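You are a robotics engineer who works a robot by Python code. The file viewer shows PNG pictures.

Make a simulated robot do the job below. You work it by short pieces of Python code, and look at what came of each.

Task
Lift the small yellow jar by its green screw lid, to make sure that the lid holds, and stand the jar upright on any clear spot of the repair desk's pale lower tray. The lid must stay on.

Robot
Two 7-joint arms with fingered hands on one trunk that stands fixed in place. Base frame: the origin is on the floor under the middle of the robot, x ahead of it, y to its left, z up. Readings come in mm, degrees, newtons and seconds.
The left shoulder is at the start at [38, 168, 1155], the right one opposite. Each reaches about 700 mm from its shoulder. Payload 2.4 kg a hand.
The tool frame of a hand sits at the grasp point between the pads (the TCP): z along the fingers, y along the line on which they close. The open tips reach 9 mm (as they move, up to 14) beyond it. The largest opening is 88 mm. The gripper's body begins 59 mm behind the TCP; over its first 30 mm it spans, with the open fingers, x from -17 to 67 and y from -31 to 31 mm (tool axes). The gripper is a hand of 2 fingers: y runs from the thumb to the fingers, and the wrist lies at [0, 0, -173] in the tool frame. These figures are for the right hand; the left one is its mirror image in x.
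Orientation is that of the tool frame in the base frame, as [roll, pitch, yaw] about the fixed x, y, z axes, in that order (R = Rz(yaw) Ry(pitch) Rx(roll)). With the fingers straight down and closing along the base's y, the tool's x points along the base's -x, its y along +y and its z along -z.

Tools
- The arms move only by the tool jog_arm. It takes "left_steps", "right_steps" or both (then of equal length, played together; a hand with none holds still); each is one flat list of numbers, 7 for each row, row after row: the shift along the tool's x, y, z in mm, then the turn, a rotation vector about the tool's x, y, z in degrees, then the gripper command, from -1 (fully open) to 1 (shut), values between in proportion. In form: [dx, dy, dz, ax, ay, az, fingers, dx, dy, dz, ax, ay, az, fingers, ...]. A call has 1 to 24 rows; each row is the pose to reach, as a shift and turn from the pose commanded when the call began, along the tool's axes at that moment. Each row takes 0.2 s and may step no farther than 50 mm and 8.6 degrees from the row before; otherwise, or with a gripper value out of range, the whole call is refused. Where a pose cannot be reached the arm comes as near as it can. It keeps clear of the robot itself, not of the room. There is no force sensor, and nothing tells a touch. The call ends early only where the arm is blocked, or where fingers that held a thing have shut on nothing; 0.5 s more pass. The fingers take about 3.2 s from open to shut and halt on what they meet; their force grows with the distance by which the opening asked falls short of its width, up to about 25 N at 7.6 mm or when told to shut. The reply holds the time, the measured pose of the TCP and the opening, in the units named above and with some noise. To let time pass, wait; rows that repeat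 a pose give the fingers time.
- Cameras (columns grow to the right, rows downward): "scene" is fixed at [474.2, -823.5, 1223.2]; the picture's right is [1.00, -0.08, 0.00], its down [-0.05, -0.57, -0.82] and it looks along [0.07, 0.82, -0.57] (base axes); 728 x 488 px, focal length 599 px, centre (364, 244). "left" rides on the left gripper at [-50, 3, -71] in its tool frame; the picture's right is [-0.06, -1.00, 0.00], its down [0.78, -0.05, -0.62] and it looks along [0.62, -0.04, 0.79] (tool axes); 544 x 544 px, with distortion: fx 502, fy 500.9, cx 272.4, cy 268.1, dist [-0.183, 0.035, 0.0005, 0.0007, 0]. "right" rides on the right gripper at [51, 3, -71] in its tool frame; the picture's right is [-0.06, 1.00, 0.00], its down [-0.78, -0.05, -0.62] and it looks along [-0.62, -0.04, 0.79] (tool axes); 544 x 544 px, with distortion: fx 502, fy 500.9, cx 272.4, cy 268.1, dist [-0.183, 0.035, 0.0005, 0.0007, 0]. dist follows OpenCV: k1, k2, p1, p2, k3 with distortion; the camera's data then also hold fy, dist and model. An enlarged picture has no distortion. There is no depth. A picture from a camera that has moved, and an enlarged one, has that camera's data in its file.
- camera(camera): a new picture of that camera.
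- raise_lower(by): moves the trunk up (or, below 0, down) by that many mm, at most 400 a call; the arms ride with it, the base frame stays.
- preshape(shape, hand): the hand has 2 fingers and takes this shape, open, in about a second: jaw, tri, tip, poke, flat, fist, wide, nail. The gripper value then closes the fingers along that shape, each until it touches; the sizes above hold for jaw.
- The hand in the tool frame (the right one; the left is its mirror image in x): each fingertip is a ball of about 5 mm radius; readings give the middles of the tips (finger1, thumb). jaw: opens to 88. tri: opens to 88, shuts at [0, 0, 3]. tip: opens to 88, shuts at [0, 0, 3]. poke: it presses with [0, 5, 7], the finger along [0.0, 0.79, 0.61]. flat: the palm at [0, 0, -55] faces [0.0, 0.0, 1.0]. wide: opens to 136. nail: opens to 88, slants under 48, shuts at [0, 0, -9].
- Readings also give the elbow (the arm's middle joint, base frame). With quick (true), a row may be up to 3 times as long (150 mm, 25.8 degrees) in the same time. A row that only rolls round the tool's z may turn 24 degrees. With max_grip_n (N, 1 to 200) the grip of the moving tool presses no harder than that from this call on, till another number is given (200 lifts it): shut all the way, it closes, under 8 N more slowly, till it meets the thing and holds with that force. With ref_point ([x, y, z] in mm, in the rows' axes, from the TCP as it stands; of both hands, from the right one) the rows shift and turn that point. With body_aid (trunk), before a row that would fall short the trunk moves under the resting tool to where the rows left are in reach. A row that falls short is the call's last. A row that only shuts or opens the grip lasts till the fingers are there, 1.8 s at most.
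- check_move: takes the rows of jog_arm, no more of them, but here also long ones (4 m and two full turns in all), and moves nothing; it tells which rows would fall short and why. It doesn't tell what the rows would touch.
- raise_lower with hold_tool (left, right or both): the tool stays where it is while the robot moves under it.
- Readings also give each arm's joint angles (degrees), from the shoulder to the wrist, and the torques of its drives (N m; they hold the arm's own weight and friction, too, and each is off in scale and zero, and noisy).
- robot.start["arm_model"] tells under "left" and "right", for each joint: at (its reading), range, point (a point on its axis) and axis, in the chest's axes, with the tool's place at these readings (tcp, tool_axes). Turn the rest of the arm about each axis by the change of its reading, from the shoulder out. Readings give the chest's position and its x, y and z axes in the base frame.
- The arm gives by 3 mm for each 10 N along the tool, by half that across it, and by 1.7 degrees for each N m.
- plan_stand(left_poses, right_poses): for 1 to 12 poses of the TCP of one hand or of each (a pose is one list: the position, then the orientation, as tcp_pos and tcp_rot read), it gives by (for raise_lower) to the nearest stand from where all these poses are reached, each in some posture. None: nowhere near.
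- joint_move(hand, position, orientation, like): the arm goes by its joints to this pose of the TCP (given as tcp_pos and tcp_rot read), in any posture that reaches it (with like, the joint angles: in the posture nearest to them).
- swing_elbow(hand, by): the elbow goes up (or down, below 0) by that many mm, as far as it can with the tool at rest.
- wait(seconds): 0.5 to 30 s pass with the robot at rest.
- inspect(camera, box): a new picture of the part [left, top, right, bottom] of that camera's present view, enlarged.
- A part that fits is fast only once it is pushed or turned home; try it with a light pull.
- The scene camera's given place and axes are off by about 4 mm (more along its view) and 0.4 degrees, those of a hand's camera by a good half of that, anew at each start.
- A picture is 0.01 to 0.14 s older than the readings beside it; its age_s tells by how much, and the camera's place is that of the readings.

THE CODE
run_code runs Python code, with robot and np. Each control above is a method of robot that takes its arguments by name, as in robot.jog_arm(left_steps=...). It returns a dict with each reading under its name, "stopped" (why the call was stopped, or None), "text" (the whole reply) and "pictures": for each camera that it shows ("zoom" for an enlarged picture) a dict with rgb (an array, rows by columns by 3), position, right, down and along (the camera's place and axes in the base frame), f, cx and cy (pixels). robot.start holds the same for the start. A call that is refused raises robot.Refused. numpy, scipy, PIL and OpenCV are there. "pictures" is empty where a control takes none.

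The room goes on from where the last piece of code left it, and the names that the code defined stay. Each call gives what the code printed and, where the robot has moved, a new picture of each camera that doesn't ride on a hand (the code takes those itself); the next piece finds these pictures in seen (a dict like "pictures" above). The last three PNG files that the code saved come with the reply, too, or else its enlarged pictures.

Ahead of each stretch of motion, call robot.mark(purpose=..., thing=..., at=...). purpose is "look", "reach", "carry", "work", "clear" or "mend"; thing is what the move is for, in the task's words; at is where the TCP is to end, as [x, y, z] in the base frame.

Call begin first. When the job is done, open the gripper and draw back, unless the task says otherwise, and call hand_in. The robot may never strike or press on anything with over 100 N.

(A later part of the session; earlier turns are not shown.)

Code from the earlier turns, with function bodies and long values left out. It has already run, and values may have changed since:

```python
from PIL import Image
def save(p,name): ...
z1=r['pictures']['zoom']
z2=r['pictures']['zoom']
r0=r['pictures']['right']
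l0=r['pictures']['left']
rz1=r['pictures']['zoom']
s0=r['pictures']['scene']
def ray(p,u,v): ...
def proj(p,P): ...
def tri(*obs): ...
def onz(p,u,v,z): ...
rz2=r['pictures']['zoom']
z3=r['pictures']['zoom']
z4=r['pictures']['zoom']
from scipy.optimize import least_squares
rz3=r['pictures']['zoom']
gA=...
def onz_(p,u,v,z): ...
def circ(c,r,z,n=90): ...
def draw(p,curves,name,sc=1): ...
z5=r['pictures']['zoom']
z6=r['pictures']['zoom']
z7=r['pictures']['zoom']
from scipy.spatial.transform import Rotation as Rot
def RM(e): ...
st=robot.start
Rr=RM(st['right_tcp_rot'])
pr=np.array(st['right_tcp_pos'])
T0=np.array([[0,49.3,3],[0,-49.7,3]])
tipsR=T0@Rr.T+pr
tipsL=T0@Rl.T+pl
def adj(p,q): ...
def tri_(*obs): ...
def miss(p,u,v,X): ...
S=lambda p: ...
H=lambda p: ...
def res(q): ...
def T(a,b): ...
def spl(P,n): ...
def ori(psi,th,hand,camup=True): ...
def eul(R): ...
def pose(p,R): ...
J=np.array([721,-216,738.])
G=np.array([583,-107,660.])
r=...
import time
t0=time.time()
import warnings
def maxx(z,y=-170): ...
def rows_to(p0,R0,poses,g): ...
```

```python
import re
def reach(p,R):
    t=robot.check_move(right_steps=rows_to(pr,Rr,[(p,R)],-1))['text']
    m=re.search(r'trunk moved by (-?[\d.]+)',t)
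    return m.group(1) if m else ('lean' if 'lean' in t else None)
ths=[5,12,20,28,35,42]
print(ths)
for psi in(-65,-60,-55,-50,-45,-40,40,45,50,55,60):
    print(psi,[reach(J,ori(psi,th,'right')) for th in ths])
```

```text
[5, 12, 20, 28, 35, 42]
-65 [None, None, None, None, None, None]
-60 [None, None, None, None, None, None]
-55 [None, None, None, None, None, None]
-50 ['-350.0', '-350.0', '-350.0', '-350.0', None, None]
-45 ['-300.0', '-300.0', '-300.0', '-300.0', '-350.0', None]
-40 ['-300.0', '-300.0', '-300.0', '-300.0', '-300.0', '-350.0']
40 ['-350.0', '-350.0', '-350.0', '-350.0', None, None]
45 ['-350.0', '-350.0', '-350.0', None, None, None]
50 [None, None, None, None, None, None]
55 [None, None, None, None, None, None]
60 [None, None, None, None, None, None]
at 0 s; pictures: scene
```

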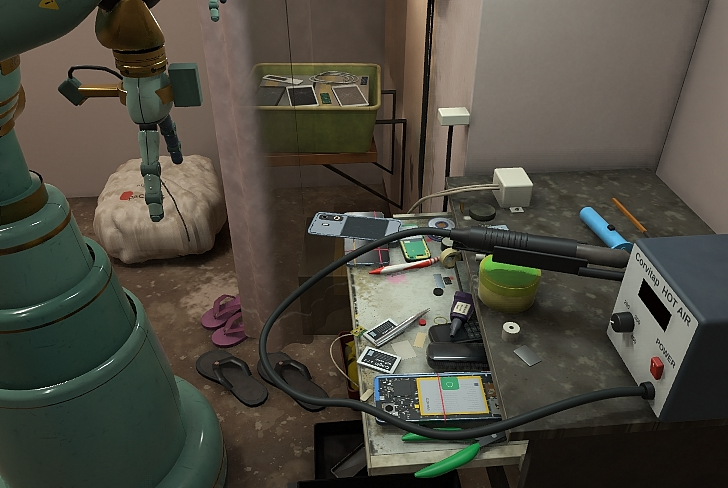

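```python
def sym(a,b):
    f=lambda q:np.r_[proj(S(z7),Rr@[q[0],-q[1],q[2]]+pr)[0]-np.array(a)/2,proj(S(z7),Rr@[q[0],q[1],q[2]]+pr)[0]-np.array(b)/2]
    return least_squares(f,[0,40,-20]).x.round(1)
print(sym((612,690),(683,522)),sym((626,806),(708,597)),sym((636,880),(721,648)))
def ony(u,v,y=0):
    o,d=ray(S(z7),u/2,v/2);o=Rr.T@(o-pr);d=Rr.T@d;return (o+d*(y-o[1])/d[1]).round(0)
for n,u,v,y in[('camL',235,362,-10),('camT',290,312,0),('camB',318,430,-10),('camR',358,400,10),('cable',290,270,0),('boxTL',684,282,-14),('boxTR',800,257,14),('boxBR',818,432,-14),('palmL',505,400,0),('palmR',705,400,0),('palmB',600,502,-15),('ringL',462,215,0),('ringR',678,215,0),('coneL',388,130,0),('coneR',668,150,0),('fingL',563,560,-32),('fingR',648,560,-32),('tipL',608,860,-50),('tipR',664,860,-50)]: print(n,ony(u,v,y))

# obstacles as point clouds
W0=np.array([640,-205.7,801.]);wd=np.array([190.5,-75,0]);wd=wd/np.linalg.norm(wd);wn=np.array([-wd[1],wd[0],0]);ez=np.array([0,0,1.])
ob={}
t=np.linspace(0,2*np.pi,24,endpoint=False)
ob['wand']=np.array([W0+s*wd+np.interp(s,[0,14,24,150,151,205],[8.5,9,16,16.5,13,13])*(np.cos(a)*wn+np.sin(a)*ez) for s in range(0,200,3) for a in t])
ob['holder']=np.array([W0*[1,1,0]+s*wd+n*wn+z*ez for s in range(55,165,3) for n,z in [(n,780) for n in range(-20,21,4)]+[(sg*20,z) for sg in(-1,1) for z in range(780,805,4)]]+[W0*[1,1,0]+s*wd+n*wn+780*ez for s in range(2,56,3) for n in(-7,-3,0,3,7)])
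B0=np.array([705,-167.,0])
ob['bottle']=np.array([B0+[r*np.cos(a),r*np.sin(a),z] for z in range(698,736,2) for r in[np.interp(z,[697,703,712,722,735],[10,13.5,13.5,6,4.5])] for a in t])
hh=np.array([[640,-205.7,801],[609,-194,797],[575,-186,787],[548,-182,774],[522,-180,759],[502,-176,741],[477,-175,723],[456,-174,704],[432,-179,687],[410,-192,671],[395,-214,657],[391,-243,650],[400,-271,642],[422,-294,635],[469,-332,647],[521,-365,669],[572,-413,685],[626,-436,704]])
hc=spl(hh.astype(float),200)
ob['hose']=np.concatenate([hc+6*v for v in np.r_[np.eye(3),-np.eye(3)]])
ob['desk']=np.array([[683+(y+194)*.082+dx,y,698] for y in range(-300,50,5) for dx in range(0,100,5)])
ob['smallstuff']=np.array([[x,y,712] for x in range(700,760,5) for y in range(-140,-90,5)])
def sdcap(P,a,b,r):
    a=np.array(a,float);b=np.array(b,float);h=np.clip((P-a)@(b-a)/((b-a)@(b-a)),0,1);return np.linalg.norm(P-a-h[:,None]*(b-a),axis=1)-r
def sdbox(P,lo,hi,r=0):
    lo=np.array(lo)+r;hi=np.array(hi)-r;q=np.abs(P-(lo+hi)/2)-(hi-lo)/2
    return np.linalg.norm(np.maximum(q,0),axis=1)+np.minimum(q.max(1),0)-r
def handsd(P):
    d={}
    for sg in(1,-1):
        d['f%+d'%sg]=np.minimum(sdcap(P,[0,sg*22,-59],[0,sg*47,-28],8.5),sdcap(P,[0,sg*49,-28],[0,sg*49,3],6.5))
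    d['palm']=sdbox(P,[-20,-32,-100],[20,32,-55],10)
    d['box']=sdbox(P,[-37,-17,-104],[-14,17,-72])
    d['cam']=sdbox(P,[48,-16,-106],[74,18,-71],4)
    d['brk']=sdbox(P,[15,-12,-92],[50,12,-78])
    d['wrist']=np.minimum(sdcap(P,[0,0,-115],[0,0,-140],26),sdcap(P,[0,0,-165],[0,0,-175],45))
    return d
def clear(p,R,n=4):
    o=[]
    for k,P in ob.items():
        for h,d in handsd((P-p)@R).items(): o.append((round(float(d.min()),1),k,h))
    return sorted(o)[:n]
for psi in(-40,-45,-50,-55):
    for th in(15,20,25,30):
        print(psi,th,clear(J,ori(psi,th,'right')),'| lifted',clear(J+[-3,-2,10],ori(psi,th,'right'),2))
```

```text
[  0.2  38.9 -33. ] [  0.1  46.5 -11.5] [ 0.4 50.2  3.1]
camL [ 63. -10. -89.]
camT [ 55.   0. -95.]
camB [ 52. -10. -76.]
camR [ 51.  10. -74.]
cable [  53.    0. -103.]
boxTL [ -22.  -14. -103.]
boxTR [-39.  14. -98.]
boxBR [-42. -14. -73.]
palmL [ 19.  -0. -77.]
palmR [-19.   0. -75.]
palmB [  1. -15. -61.]
ringL [  19.    0. -112.]
ringR [ -20.    0. -111.]
coneL [  29.   -0. -128.]
coneR [ -21.    0. -123.]
fingL [  6. -32. -57.]
fingR [-10. -32. -56.]
tipL [  5. -50.  -2.]
tipR [ -6. -50.  -1.]
-40 15 [(7.0, 'bottle', 'f-1'), (7.6, 'wand', 'cam'), (9.2, 'holder', 'palm'), (10.9, 'bottle', 'palm')] | lifted [(0.1, 'holder', 'palm'), (8.3, 'wand', 'palm')]
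-40 20 [(4.8, 'holder', 'palm'), (6.3, 'wand', 'cam'), (10.5, 'bottle', 'f-1'), (11.0, 'wand', 'palm')] | lifted [(-2.3, 'holder', 'palm'), (3.2, 'wand', 'palm')]
-40 25 [(1.0, 'holder', 'palm'), (5.7, 'wand', 'palm'), (6.9, 'wand', 'cam'), (10.5, 'wand', 'brk')] | lifted [(-2.8, 'holder', 'palm'), (-1.9, 'wand', 'palm')]
-40 30 [(-1.4, 'holder', 'palm'), (0.7, 'wand', 'palm'), (6.5, 'holder', 'f+1'), (7.4, 'wand', 'cam')] | lifted [(-7.1, 'wand', 'palm'), (-3.8, 'holder', 'f+1')]
-45 15 [(8.1, 'bottle', 'f-1'), (8.6, 'bottle', 'palm'), (12.2, 'wand', 'cam'), (13.0, 'holder', 'palm')] | lifted [(5.0, 'holder', 'palm'), (10.7, 'holder', 'f+1')]
-45 20 [(9.0, 'holder', 'palm'), (10.8, 'wand', 'cam'), (11.8, 'bottle', 'f-1'), (11.9, 'bottle', 'palm')] | lifted [(3.0, 'holder', 'palm'), (5.8, 'wand', 'palm')]
-45 25 [(5.7, 'holder', 'palm'), (8.8, 'wand', 'palm'), (10.2, 'wand', 'cam'), (12.6, 'holder', 'f+1')] | lifted [(0.8, 'wand', 'palm'), (2.1, 'holder', 'f+1')]
-45 30 [(3.4, 'holder', 'palm'), (3.8, 'wand', 'palm'), (8.4, 'holder', 'f+1'), (10.1, 'wand', 'cam')] | lifted [(-4.1, 'wand', 'palm'), (-1.8, 'holder', 'f+1')]
-50 15 [(7.1, 'bottle', 'palm'), (9.3, 'bottle', 'f-1'), (16.9, 'wand', 'cam'), (17.4, 'holder', 'palm')] | lifted [(10.3, 'holder', 'palm'), (11.7, 'holder', 'f+1')]
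-50 20 [(10.7, 'bottle', 'palm'), (13.2, 'bottle', 'f-1'), (13.7, 'holder', 'palm'), (15.0, 'wand', 'cam')] | lifted [(7.7, 'holder', 'f+1'), (8.4, 'holder', 'palm')]
-50 25 [(10.6, 'holder', 'palm'), (12.0, 'wand', 'palm'), (13.7, 'wand', 'cam'), (14.2, 'holder', 'f+1')] | lifted [(3.8, 'holder', 'f+1'), (4.2, 'wand', 'palm')]
-50 30 [(7.5, 'wand', 'palm'), (8.3, 'holder', 'palm'), (10.3, 'holder', 'f+1'), (13.0, 'wand', 'cam')] | lifted [(-0.4, 'wand', 'palm'), (-0.0, 'holder', 'f+1')]
-55 15 [(6.0, 'bottle', 'palm'), (10.7, 'bottle', 'f-1'), (13.8, 'smallstuff', 'box'), (18.6, 'bottle', 'box')] | lifted [(12.7, 'holder', 'f+1'), (14.1, 'bottle', 'palm')]
-55 20 [(9.9, 'bottle', 'palm'), (14.7, 'bottle', 'f-1'), (18.6, 'holder', 'palm'), (19.2, 'wand', 'cam')] | lifted [(9.1, 'holder', 'f+1'), (12.6, 'wand', 'palm')]
-55 25 [(14.2, 'bottle', 'palm'), (15.6, 'holder', 'palm'), (15.7, 'wand', 'palm'), (15.8, 'holder', 'f+1')] | lifted [(5.4, 'holder', 'f+1'), (7.9, 'wand', 'palm')]
-55 30 [(11.3, 'wand', 'palm'), (12.1, 'holder', 'f+1'), (13.1, 'holder', 'palm'), (15.7, 'wand', 'cam')] | lifted [(1.8, 'holder', 'f+1'), (3.9, 'wand', 'palm')]
at 0 s; pictures: none, as the robot has not moved
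```

```python
am=st['arm_model']['right']
def fk(q,cp,cR,full=False):
    R=np.eye(3);t=np.zeros(3);pts=[]
    for i in range(7):
        a=np.array(am['axis'][i]);p=np.array(am['point'][i]);pts.append(R@p+t)
        Ri=Rot.from_rotvec(a/np.linalg.norm(a)*np.radians(q[i]-am['at'][i])).as_matrix()
        t=R@(p-Ri@p)+t;R=R@Ri
    P=cp+cR@(R@np.array(am['tcp'])+t);Rt=cR@R@np.array(am['tool_axes']).T
    return (P,Rt,[cp+cR@x for x in pts]) if full else (P,Rt)
cp0=np.array(st['chest position']);cR0=np.array(st['chest axes']).T
q0=np.array(st['right_joint angles']);print(fk(q0,cp0,cR0))
rg=np.array(am['range'])
def ik(p,R,q,cp,cR):
    def f(x):
        P,Rt=fk(x,cp,cR);return np.r_[P-p,3*Rot.from_matrix(Rt@R.T).as_rotvec(degrees=True),.03*(x-q)]
    s=least_squares(f,np.clip(q,rg[:,0]+.01,rg[:,1]-.01),bounds=(rg[:,0],rg[:,1]));return s.x,np.linalg.norm(s.fun[:6])
P1=np.array([580,-130,860.]);R1=ori(-15,22,'right')
def swing_twist(Ra,Rb,s,sign):
    za,zb=Ra[:,2],Rb[:,2];ax=np.cross(za,zb);an=np.arctan2(np.linalg.norm(ax),za@zb);ax/=np.linalg.norm(ax)
    Rm=Rot.from_rotvec(ax*an).as_matrix()@Ra;tw=Rot.from_matrix(Rm.T@Rb).as_rotvec()[2]
    if np.sign(tw)!=sign: tw+=sign*2*np.pi
    return Rot.from_rotvec(ax*an*s).as_matrix()@Ra@Rot.from_rotvec([0,0,tw*s]).as_matrix(),np.degrees(tw)
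for sg in(1,-1):
    q=q0.copy();print(sg,swing_twist(Rr,R1,1,sg)[1]);ps=[]
    for i in range(1,25):
        s=i/24;R=swing_twist(Rr,R1,s,sg)[0];p=pr+(P1-pr)*s;ps.append((p,R));q,e=ik(p,R,q,cp0,cR0)
        if i%4==0: print(q.round(),round(e,1),fk(q,cp0,cR0,1)[2][3].round())
    print(robot.check_move(right_steps=rows_to(pr,Rr,ps,-1))['text'])
```

```text
(array([ 343.76022229, -353.02510088,  972.00599152]), array([[-9.99960187e-01, -2.08508133e-03,  1.27313419e-04],
       [-2.14331581e-03,  1.00000132e+00, -2.43208713e-05],
       [-1.29902696e-04, -4.10803059e-05, -9.99964722e-01]]))
1 195.11758124665684
[  35.   61.  -22.  109.   62. -101.  -31.] 0.0 [ 132. -400. 1048.]
[ 33.  49. -22. 111.  43. -97.   3.] 0.0 [ 150. -368. 1007.]
[ 30.  36. -21. 108.  23. -91.  33.] 0.0 [ 161. -319.  965.]
[ 27.  21. -19. 101.   2. -79.  60.] 0.0 [ 164. -256.  931.]
[ 26.   5. -14.  89. -18. -60.  90.] 0.0 [ 164. -186.  915.]
[ 29. -10.  -4.  70. -44. -35. 130.] 0.0 [ 176. -121.  926.]
right hand would fall short: row 23 (row 23: the arm is stretched; short by 9.0 mm and 186.0 degrees; another posture of the arm reaches the last pose; with body_aid the robot looks for a place from which the rows are in reach)
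right fingertips at the last pose, as now bent (base frame): [[569.0, -177.0, 860.0], [594.0, -82.0, 860.0]]
-1 -164.88241875334316
[ 38.  64. -28. 109.  65. -97. -89.] 0.0 [ 130. -407. 1063.]
[  42.   58.  -37.  111.   51.  -89. -109.] 0.0 [ 150. -391. 1046.]
[  46.   52.  -48.  108.   35.  -81. -129.] 0.0 [ 173. -370. 1031.]
[  50.   45.  -60.  101.   19.  -73. -147.] 0.0 [ 198. -342. 1021.]
[  55.   36.  -72.   89.    3.  -66. -161.] 0.0 [ 226. -305. 1014.]
[  60.   23.  -84.   70.  -12.  -60. -172.] 0.0 [ 253. -250. 1011.]
every row is in reach
right fingertips at the last pose, as now bent (base frame): [[569.0, -177.0, 860.0], [594.0, -82.0, 860.0]]
at 0 s; pictures: scene
```

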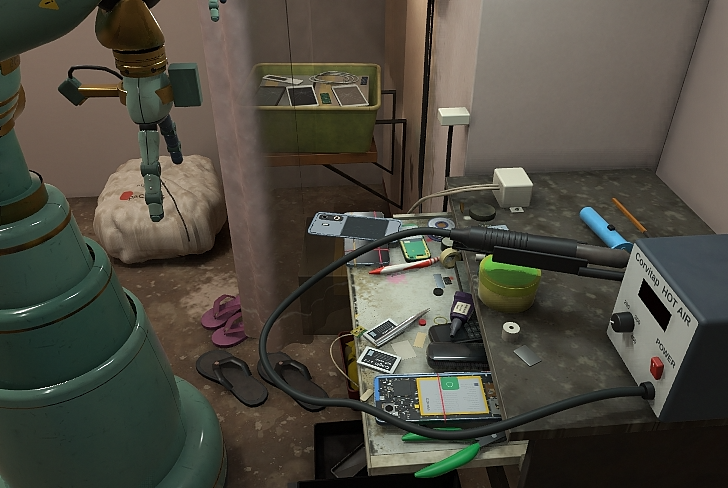

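```python
P1=np.array([570,-128,870.]);R1=ori(-20,22,'right')
q1,e=ik(P1,R1,np.array([33,0,-25,75,-30,-45,135.]),cp0,cR0);print(q1.round(),e)
for s_ in np.linspace(0,1,9):
    P,Rt,pts=fk(q0+(q1-q0)*s_,cp0,cR0,1);print(P.round(),pts[3].round(),pts[5].round(),clear(P,Rt,1))
```

```text
[ 31.  -0. -21.  73. -43. -50. 147.] 0.014075767635718122
[ 344. -353.  972.] [ 110. -421. 1085.] [ 344. -353. 1145.] [(291.5, 'hose', 'f+1')]
[ 393. -349.  942.] [ 128. -403. 1052.] [ 364. -340. 1113.] [(233.6, 'hose', 'f+1')]
[ 436. -341.  916.] [ 145. -379. 1021.] [ 382. -321. 1079.] [(201.2, 'hose', 'f+1')]
[ 473. -327.  895.] [ 159. -351.  993.] [ 397. -295. 1047.] [(183.1, 'hose', 'f+1')]
[ 504. -307.  878.] [ 170. -317.  969.] [ 410. -262. 1016.] [(139.8, 'hose', 'f-1')]
[ 529. -277.  866.] [ 178. -280.  950.] [ 419. -222.  988.] [(84.7, 'hose', 'f-1')]
[ 548. -238.  861.] [ 182. -240.  936.] [ 424. -177.  965.] [(41.9, 'hose', 'f-1')]
[ 562. -188.  862.] [ 184. -199.  928.] [ 424. -127.  946.] [(58.9, 'hose', 'f-1')]
[ 570. -128.  870.] [ 183. -157.  926.] [419. -73. 935.] [(72.2, 'hose', 'f+1')]
at 0 s; pictures: none, as the robot has not moved
```

```python
P1=np.array([570,-128,885.]);R1=ori(-20,22,'right')
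q1,e=ik(P1,R1,np.array([33,0,-25,75,-30,-45,135.]),cp0,cR0)
def show(r):
    global cur_r
    cur_r=r
    print('stopped',r['stopped'])
    for k in('time','right_tcp_pos','right_tcp_rot','right_gripper_width','right_fingertips','right_joint angles','right_joint torques','right_elbow','left_tcp_pos','left_elbow','trunk travel left (down, up)','chest position','chest axes'): print(k,r.get(k))
    R=RM(r['right_tcp_rot']);print('psi,th,roll',np.degrees([np.arctan2(R[1,2],R[0,2]),np.arcsin(-R[2,2]),np.arcsin(R[2,1])]).round(1))
robot.mark(purpose='reach',thing='green screw lid of the small yellow jar',at=[float(v) for v in P1])
r=robot.joint_move(hand='right',position=[float(v) for v in P1],orientation=[float(v) for v in eul(R1)],like=[float(v) for v in q1]);show(r)
r1=robot.camera(camera='right')['pictures']['right']
jar=[circ([721,-216],34,745.5),circ([721,-216],39,731),circ([721,-216],37,698),circ(G,39,619),hc]
draw(r1,jar,'a.png',2)
```

```text
stopped None
time 4.3
right_tcp_pos [570.6, -128.6, 885.0]
right_tcp_rot [179.7, -68.0, -19.5]
right_gripper_width 88.1
right_fingertips [[0.5, 48.7, 4.4], [-0.2, -49.9, 2.9]]
right_joint angles [30.3, -0.2, -20.4, 77.9, -40.3, -52.4, 142.6]
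right_joint torques [8.01, -0.67, 0.85, 2.41, -0.06, 0.0, -0.05]
right_elbow [182.0, -156.3, 925.2]
left_tcp_pos [355.0, 59.7, 1019.4]
left_elbow [275.4, 287.2, 1116.0]
trunk travel left (down, up) [-385.0, 465.0]
chest position [22.7, 1.0, 1155.3]
chest axes [[0.9973, 0.0, -0.0737], [0.0, 1.0, -0.0004], [0.0737, 0.0004, 0.9973]]
psi,th,roll [-19.8  22.    0.1]
at 4 s; pictures: scene, a.png
```

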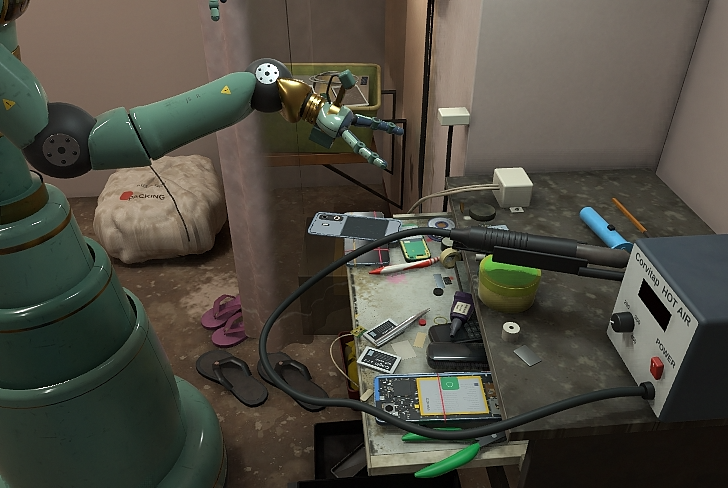

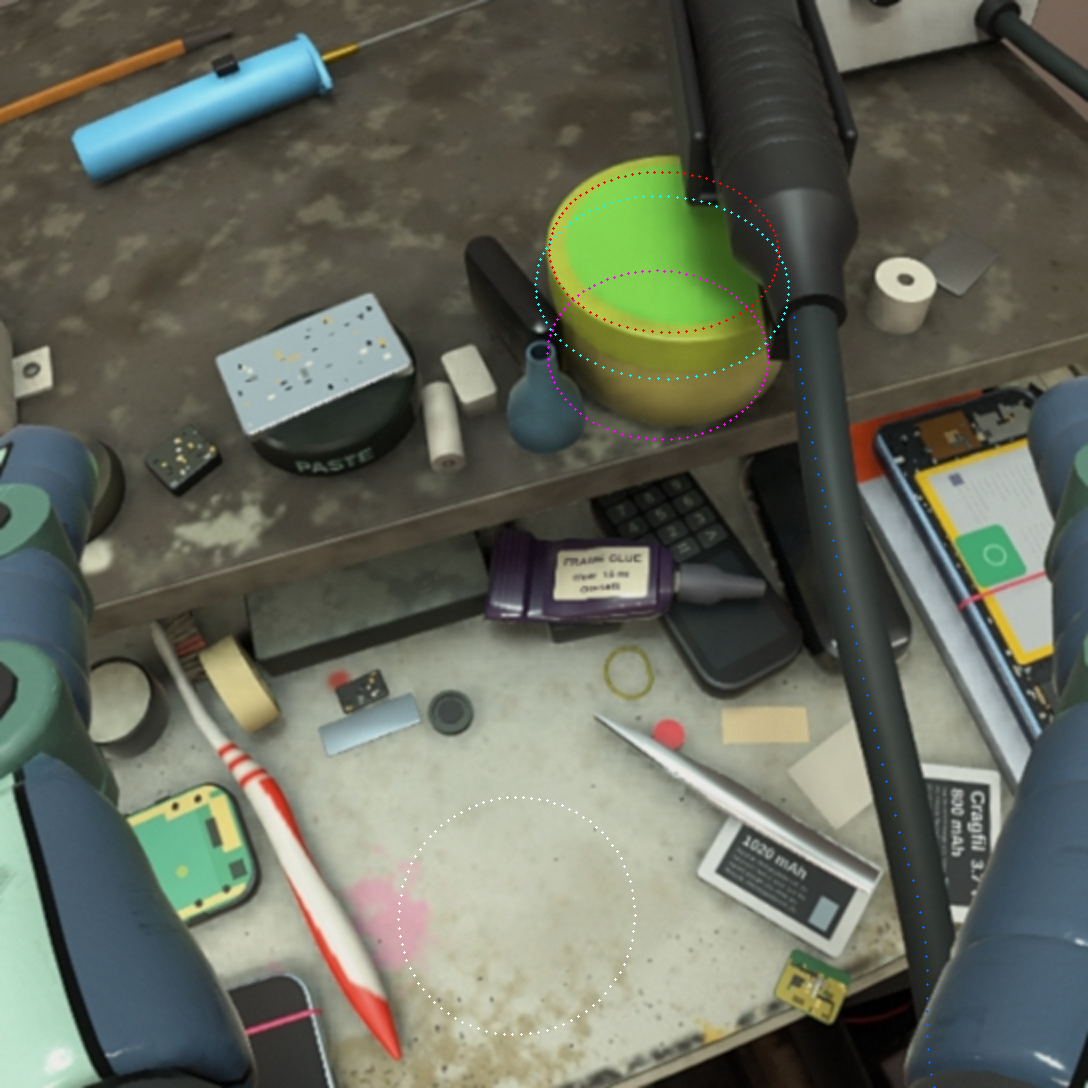

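```python
rA=robot.inspect(camera='right',box=[215,55,415,255])['pictures']['zoom'];draw(rA,[],'a.png',2)
rB=robot.inspect(camera='right',box=[200,280,440,520])['pictures']['zoom'];draw(rB,[],'b.png',2)
z8=robot.inspect(camera='scene',box=[240,50,420,180])['pictures']['zoom'];draw(z8,[],'c.png',2)
p1m=np.array(cur_r['right_tcp_pos']);R1m=RM(cur_r['right_tcp_rot'])
print(r1['position'],rA['position'],rB['position'],r1['along'],rA['along'])
```

```text
[ 523.9 -114.4  958.2] [ 523.9 -114.4  958.2] [ 523.9 -114.4  958.2] [ 0.4801 -0.1354 -0.8667] [ 0.4801 -0.1354 -0.8667]
at 4 s; pictures: a.png, b.png, c.png
```

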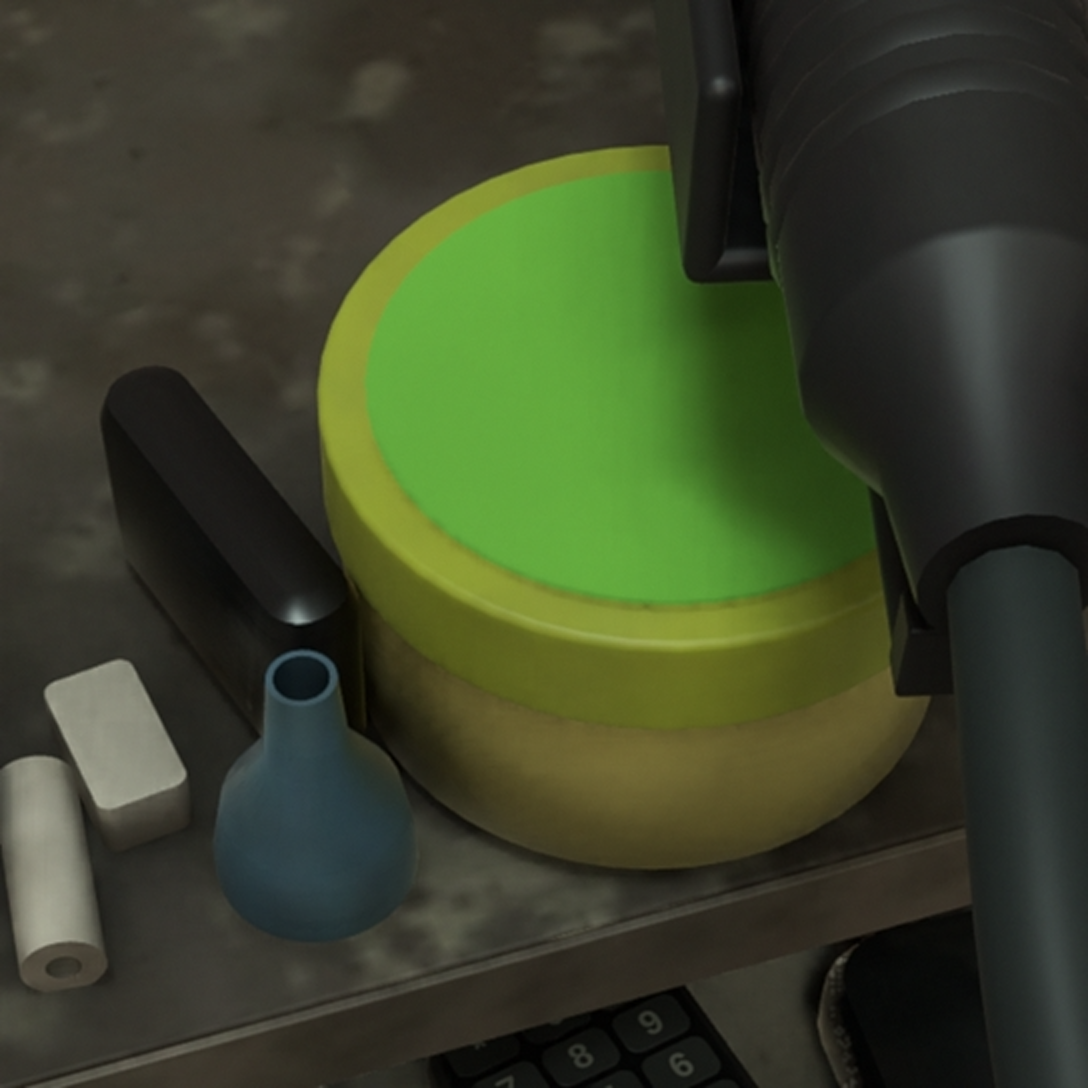

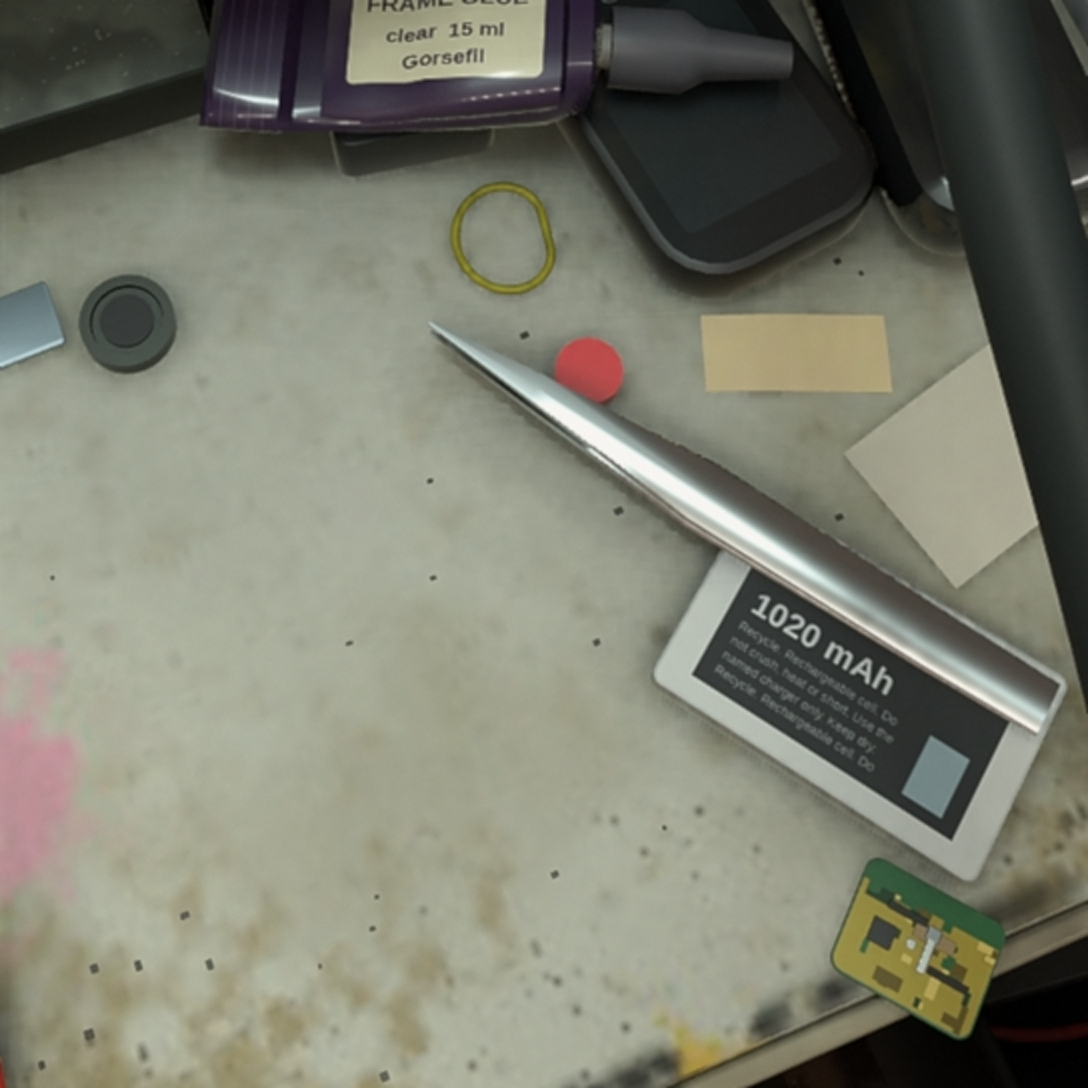

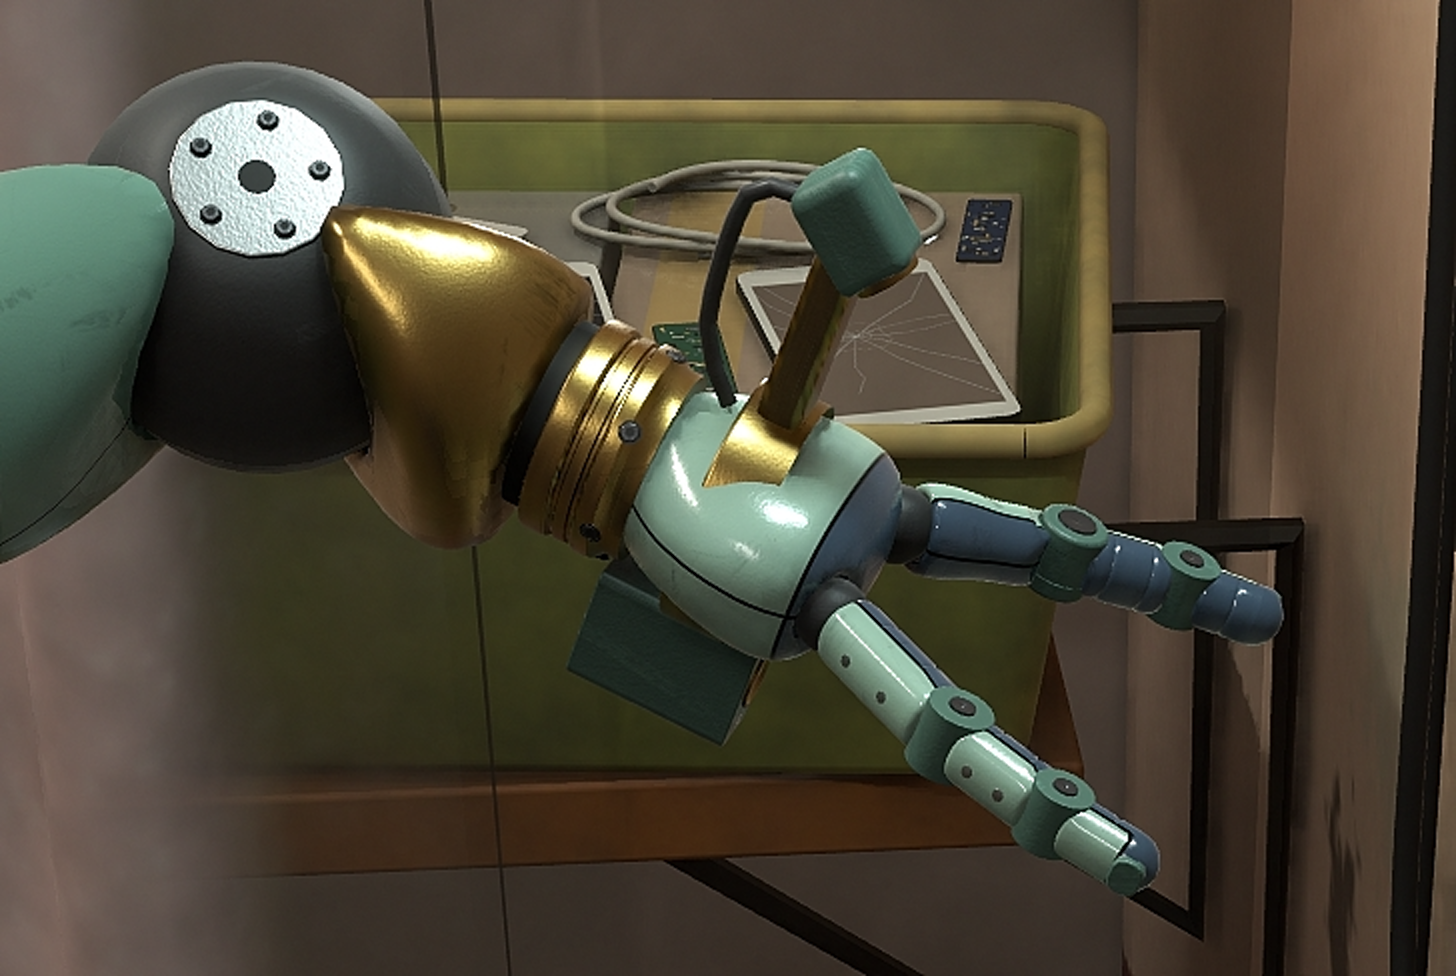

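```python
def h2(p,u,v): return (p,(u+.5)/2-.5,(v+.5)/2-.5)
for p in(s0,z1,z2,z3,z4,z5,z6,z7,z8): p['g']='s'
for p in(r0,rz1,rz2,rz3): p['g']=0
for p in(r1,rA,rB): p['g']=1
def adjc(p,q):
    M=np.c_[p['right'],p['down'],p['along']];return adj(p,np.r_[M@q[:3],M@q[3:]])
t1=T0@R1m.T+p1m
known=[(z7,360.5,324,tipsR[0]),(z7,318,439.5,tipsR[1]),(z7,437,36.5,tipsL[1]),h2(z8,1130,860)+(t1[0],),h2(z8,1255,614)+(t1[1],)]
tracks={
'red':[(z3,388,298),(rz2,279,296),h2(rB,589,370)],
'black':[(z3,440,198),(rz2,425,358),h2(rB,127,320)],
'ring':[(z3,447,294),(rz2,275,344),h2(rB,503,238)],
't1':[(z3,374,331),(rz2,238,274),h2(rB,707,391)],
't2':[(z3,403,337),(rz2,224,300),h2(rB,701,316)],
't3':[(z3,388,383),(rz2,159,282),h2(rB,883,316)],
't4':[(z3,359,377),(rz2,171,256),h2(rB,892,392)],
'p1':[(z3,339,358),(rz2,206,242),h2(rB,845,455)],
'p2':[(z3,370,411),(rz2,120,262)],
'p3':[(z3,285,372),(rz2,201,189),h2(rB,958,588)],
'roll':[(z1,368,444),(rz1,25,145),h2(r1,906,279)],
'hold':[(z5,395,222),(rz3,200,444),h2(r1,851,133)],
'stick':[(z2,404,318),(r0,330,278),h2(r1,994,555)],
'mouth':[(rz3,442,220),h2(rA,301,677)],
'brush':[(z3,214,140),h2(r1,399,1058)],
'washer':[(z1,388,32),h2(r1,31,370)],
}
gC=[h2(rA,*a)[1:] for a in[(367,380),(384,305),(430,249),(500,205),(580,178),(660,170),(385,462),(435,525),(510,572),(600,599),(680,604),(770,594),(850,566)]]
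rings=[(z4,gA),(rz3,[h2(rz3,*a)[1:] for a in[(182,650),(200,592),(250,538),(330,488),(430,453),(520,441),(600,447),(675,468),(200,715),(270,765)]]),(rA,gC)]
def solve(NV,x0=None):
    def cam(p,q):
        if p['g']=='s': return adj(p,q[:6])
        return adjc(p,q[6:12]+q[16+6*p['g']:22+6*p['g']])
    def res(q):
        out=list(q[:3]/4)+list(q[3:6]/.35)+list(q[6:9]/2)+list(q[9:12]/.2)+list((q[16:].reshape(-1,6)/[.4,.4,.4,.1,.1,.1]).ravel())
        for p,u,v,X in known: out+=list(miss(cam(p,q),u,v,X)/.8)
        for k,tr in tracks.items():
            O=[(cam(a[0],q),)+a[1:] for a in tr];X=tri_(*O)
            for o in O: out+=list(miss(*o,X)/.4)
        for p,Gs in rings:
            pp=cam(p,q);out+=[(np.linalg.norm(onz_(pp,u,v,q[14])[:2]-q[12:14])-q[15])/.7 for u,v in Gs]
        return np.array(out)
    x=np.zeros(16+6*NV);x[12:16]=[721,-216,745,34]
    s=least_squares(res,x,loss='soft_l1');q=s.x
    print(q.round(2),'cost',s.cost,len(s.fun));print('sd',np.sqrt(np.diag(np.linalg.inv(s.jac.T@s.jac)))[12:16])
    return q,lambda p:cam(p,q)
qq,Cm=solve(2)
for k,tr in tracks.items(): print(k,tri(*[(Cm(a[0]),)+a[1:] for a in tr]))
c=qq[12:14];zt=qq[14]
cur=[circ(c,qq[15],zt),circ(c,39,zt-2),circ(c,39,zt-16),circ(c,37,zt-47)]
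draw(Cm(z4),cur,'a.png',2);draw(Cm(rz3),cur,'b.png',2);draw(Cm(rA),cur,'c.png',2)
```

```text
[ 3.3200e+00  1.4300e+00 -2.2500e+00 -1.6000e-01  3.0000e-01 -4.5000e-01
 -1.9600e+00  3.8000e-01  2.7000e-01 -1.9000e-01  8.0000e-02 -1.1000e-01
  7.2031e+02 -2.1880e+02  7.4601e+02  3.3950e+01 -2.0000e-02  3.0000e-02
  3.0000e-02 -2.0000e-02  4.0000e-02  2.0000e-02 -3.0000e-02 -2.0000e-02
 -2.0000e-02 -2.0000e-02 -2.0000e-02 -5.0000e-02] cost 22.195433220618895 206
sd [1.0175502  0.78778802 1.00727749 0.21194153]
red (array([ 617.7, -175.8,  623.5]), [0.3, 0.4, 0.3])
black (array([ 654.4, -108.4,  623.5]), [0.5, 0.8, 0.4])
ring (array([ 645.3, -172.3,  620.6]), [0.2, 0.3, 0.2])
t1 (array([ 608.5, -192.7,  619.9]), [0.3, 0.4, 0.1])
t2 (array([ 620.7, -197.2,  620.1]), [0.3, 0.4, 0.3])
t3 (array([ 609.4, -224.9,  620.4]), [0.3, 0.5, 0.3])
t4 (array([ 597.4, -220.6,  620. ]), [0.3, 0.4, 0.3])
p1 (array([ 590.7, -208.3,  620.6]), [0.2, 0.2, 0.1])
p2 (array([ 599. , -241.1,  620.3]), [0.0, 0.0])
p3 (array([ 565.9, -214.2,  620.6]), [0.5, 0.7, 0.4])
roll (array([ 702.7, -295.8,  715.7]), [0.1, 0.2, 0.2])
hold (array([ 685.7, -244.7,  802.5]), [0.1, 0.2, 0.1])
stick (array([ 628.7, -311. ,  638.7]), [0.0, 0.2, 0.2])
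mouth (array([ 705.8, -168.4,  733.3]), [0.1, 0.1])
brush (array([550.5, -55.6, 626.4]), [0.3, 0.3])
washer (array([799.1,  -7.2, 703.5]), [0.1, 0.1])
at 4 s; pictures: a.png, b.png, c.png
```

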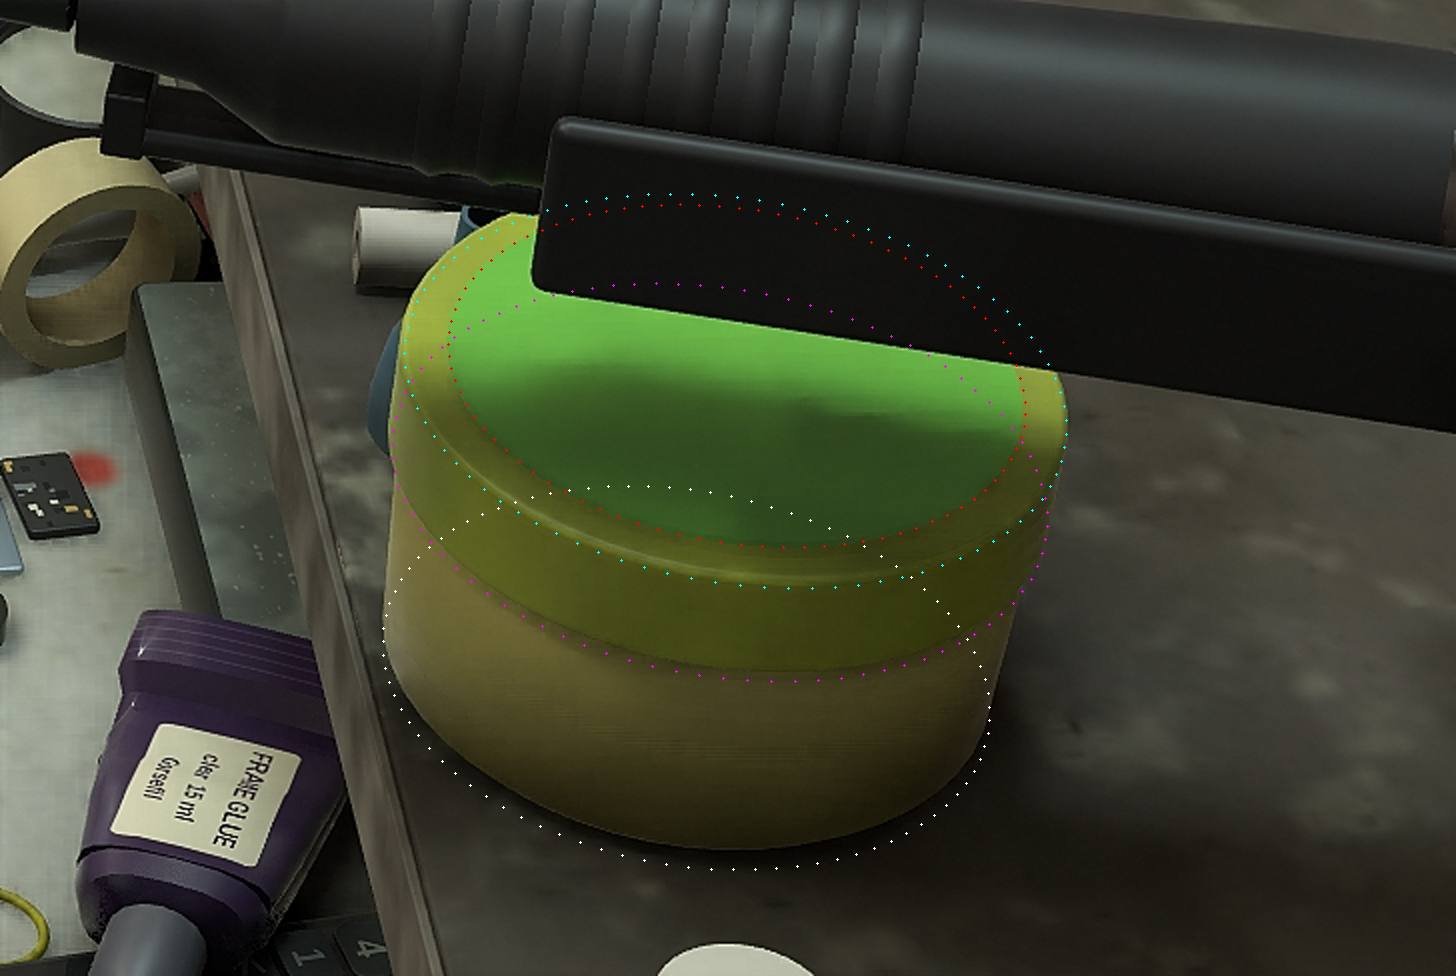

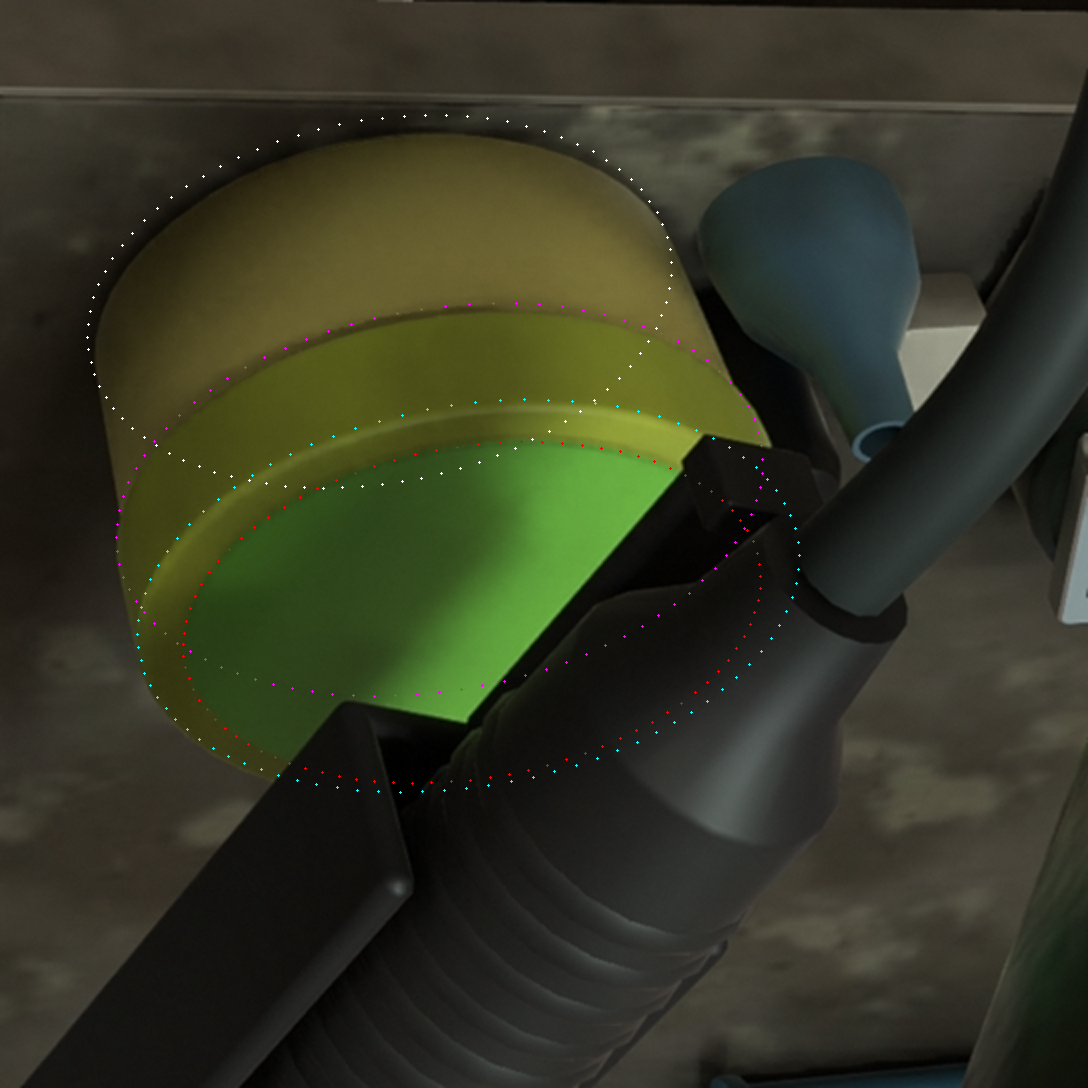

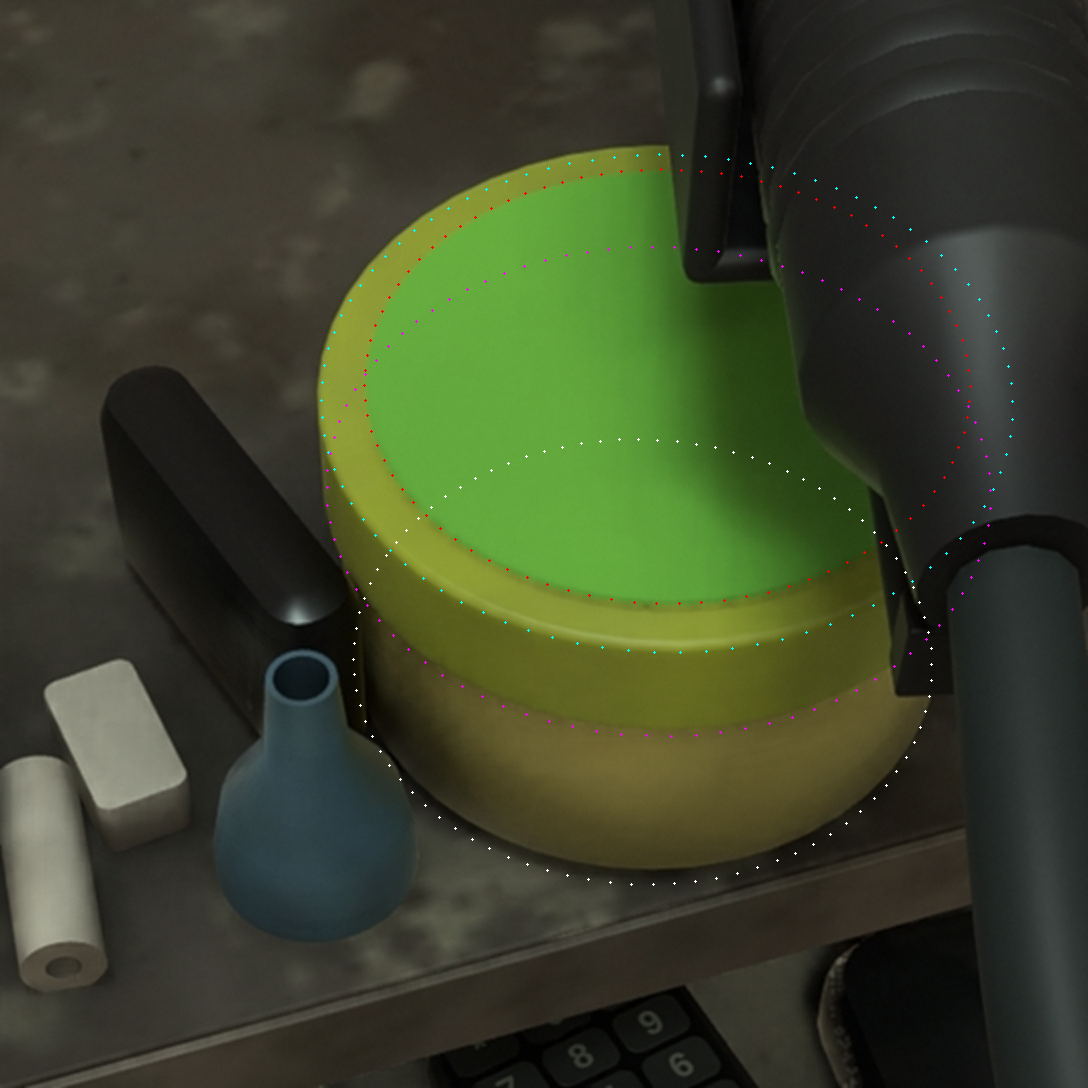

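```python
def O(p,u,v,z): return onz(Cm(p),*h2(p,u,v)[1:],z)
def T3(*a): return tri(*[(Cm(x[0]),)+x[1:] for x in a])
print('dark base',O(rA,128,567,700),O(rA,258,730,700))
for z in(718,722,726,730): print(z,O(rA,103,420,z),O(rA,150,395,z),O(rA,300,590,z),O(rz3,835,470,z))
print('desk corner',T3((z2,499,395),(r0,212,348)))
for z in(696,700,704): print(z,'edge',O(rA,10,1075,z),O(rA,960,835,z),O(rz3,10,97,z),O(rz3,1075,110,z),O(z4,222,170,z),O(z4,432,970,z))
print('holder +n low',O(rA,688,280,781),'top',O(rA,718,88,802.5),'stop',O(rA,897,695,781))
print('wand end',T3(h2(rA,1020,605),(rz3,426,300),(z5,122,146)))
for a,z in[((815,420),797),((835,560),790),((865,700),783),((900,850),772),((925,950),762)]: print(O(r1,*a,z))
print('paste',O(r1,215,358,722),O(r1,372,292,722),O(r1,413,365,722),O(r1,250,437,722),T3(h2(r1,215,358),h2(z5,918,182)))
print('tray',[list(O(r1,*a,622)) for a in[(700,872),(595,715),(450,735),(345,915),(385,985),(290,820),(700,1050),(300,975)]])
```

```text
dark base [ 759.5 -162.3  700. ] [ 726.8 -168.6  700. ]
718 [ 768.1 -164.   718. ] [ 769.8 -171.1  718. ] [ 731. -177.  718.] [ 731.7 -164.3  718. ]
722 [ 764.  -163.2  722. ] [ 765.7 -170.1  722. ] [ 727.6 -175.9  722. ] [ 726.3 -166.6  722. ]
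726 [ 759.9 -162.3  726. ] [ 761.6 -169.1  726. ] [ 724.1 -174.9  726. ] [ 720.9 -169.   726. ]
730 [ 755.9 -161.4  730. ] [ 757.5 -168.1  730. ] [ 720.7 -173.8  730. ] [ 715.5 -171.3  730. ]
desk corner (array([ 660.7, -433.1,  699.7]), [0.6, 0.6])
696 edge [ 692.7 -123.7  696. ] [ 679.8 -243.7  696. ] [ 680.4 -268.2  696. ] [ 690.6 -135.7  696. ] [ 688.3 -103.9  696. ] [ 676.7 -266.3  696. ]
700 edge [ 690.1 -123.6  700. ] [ 677.4 -241.7  700. ] [ 675.9 -269.1  700. ] [ 686.1 -138.3  700. ] [ 686.7 -109.4  700. ] [ 675.2 -270.5  700. ]
704 edge [ 687.5 -123.4  704. ] [ 675.  -239.7  704. ] [ 671.4 -270.1  704. ] [ 681.5 -140.8  704. ] [ 685.1 -114.9  704. ] [ 673.7 -274.8  704. ]
holder +n low [ 698.4 -208.6  781. ] top [ 698.3 -209.8  802.5] stop [ 644.8 -203.3  781. ]
wand end (array([ 638.4, -207.4,  799.8]), [1.8, 2.0, 0.9])
[ 617.  -196.3  797. ]
[ 590.6 -187.5  790. ]
[ 565.3 -181.6  783. ]
[ 539.2 -177.8  772. ]
[ 521.1 -176.6  762. ]
paste [755.6 -75.8 722. ] [ 761.1 -130.1  722. ] [ 726.  -133.6  722. ] [720.1 -80.1 722. ] (array([758.3, -75.3, 719.3]), [0.0, 0.0])
tray [[np.float64(571.0), np.float64(-166.1), np.float64(622.0)], [np.float64(634.9), np.float64(-154.9), np.float64(622.0)], [np.float64(647.0), np.float64(-105.0), np.float64(622.0)], [np.float64(600.3), np.float64(-52.0), np.float64(622.0)], [np.float64(574.3), np.float64(-57.7), np.float64(622.0)], [np.float64(638.0), np.float64(-43.0), np.float64(622.0)], [np.float64(519.7), np.float64(-143.2), np.float64(622.0)], [np.float64(586.7), np.float64(-32.1), np.float64(622.0)]]
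at 4 s; pictures: none, as the robot has not moved
```

```python
print('curtain foot',onz(Cm(s0),243,337,0),onz(Cm(s0),272,350,0),onz(l0,5,42,0),onz(l0,85,3,0))
robot.mark(purpose='reach',thing='green screw lid of the small yellow jar',at=[float(v) for v in P1])
r=robot.raise_lower(by=-375,hold_tool='right');show(r);print(r['text'][:300])
```

```text
curtain foot [232.3 483.1   0. ] [318.6 421.9   0. ] [143.1 634.8   0. ] [222.4 439.8   0. ]
stopped None
time 10.4
right_tcp_pos [571.3, -129.4, 885.5]
right_tcp_rot [179.6, -68.0, -19.4]
right_gripper_width 88.1
right_fingertips [[0.5, 48.7, 4.4], [-0.2, -49.9, 2.9]]
right_joint angles [92.2, -8.7, -12.2, 104.3, -27.7, -111.4, 100.8]
right_joint torques [11.03, -1.19, 1.05, 0.21, 0.0, 0.08, -0.05]
right_elbow [371.1, -117.1, 708.6]
left_tcp_pos [352.1, 59.2, 642.5]
left_elbow [347.0, 287.6, 713.0]
trunk travel left (down, up) [-10.0, 840.0]
chest position [97.6, 0.4, 780.1]
chest axes [[0.926, -0.0002, -0.3775], [0.0, 1.0, -0.0005], [0.3775, 0.0005, 0.926]]
psi,th,roll [-19.8  22.    0.1]
time: 10.4
left_tcp_pos: [352.1, 59.2, 642.5]
left_tcp_rot: [179.9, 0.0, 180.0]
left_gripper_width: 87.9
left_shape: jaw
left_fingertips: [[-0.4, 49.3, 2.9], [-0.1, -50.1, 3.2]]
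left_joint angles: [94.1, 31.2, -60.6, 131.7, -88.6, 115.0, 6.9]
left_joint torques: [8.28, 0.54, 2.55, 0.33, 0.0, -0.05,
at 11 s; pictures: scene
```

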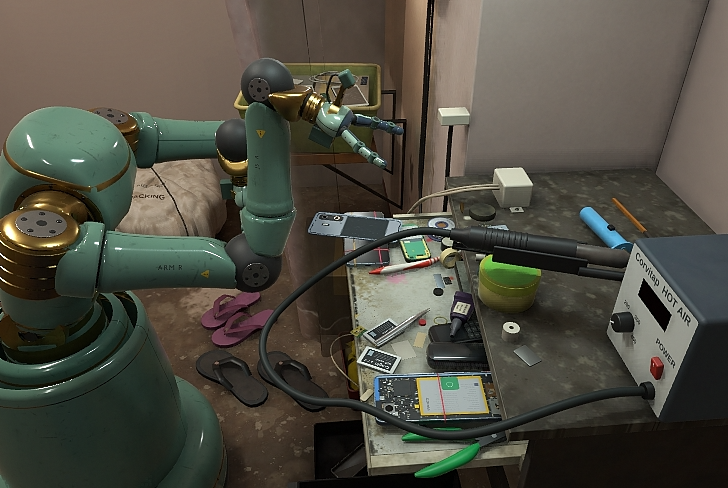

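```python
s2=robot.camera(camera='scene')['pictures']['scene']
im=np.hstack([s0['rgb'][0:400,170:420],s2['rgb'][0:400,170:420]]).astype(float)
im=(255*(im/255)**.65).astype(np.uint8)
Image.fromarray(im).resize((1400,1120),Image.LANCZOS).save('a.png')
l1=robot.camera(camera='left')['pictures']['left'];draw(l1,[],'b.png',1)
z=robot.inspect(camera='scene',box=[190,270,370,400])['pictures']['zoom'];Image.fromarray((255*(z['rgb']/255)**.65).astype(np.uint8)).save('c.png')
```

```text
at 12 s; pictures: a.png, b.png, c.png
```

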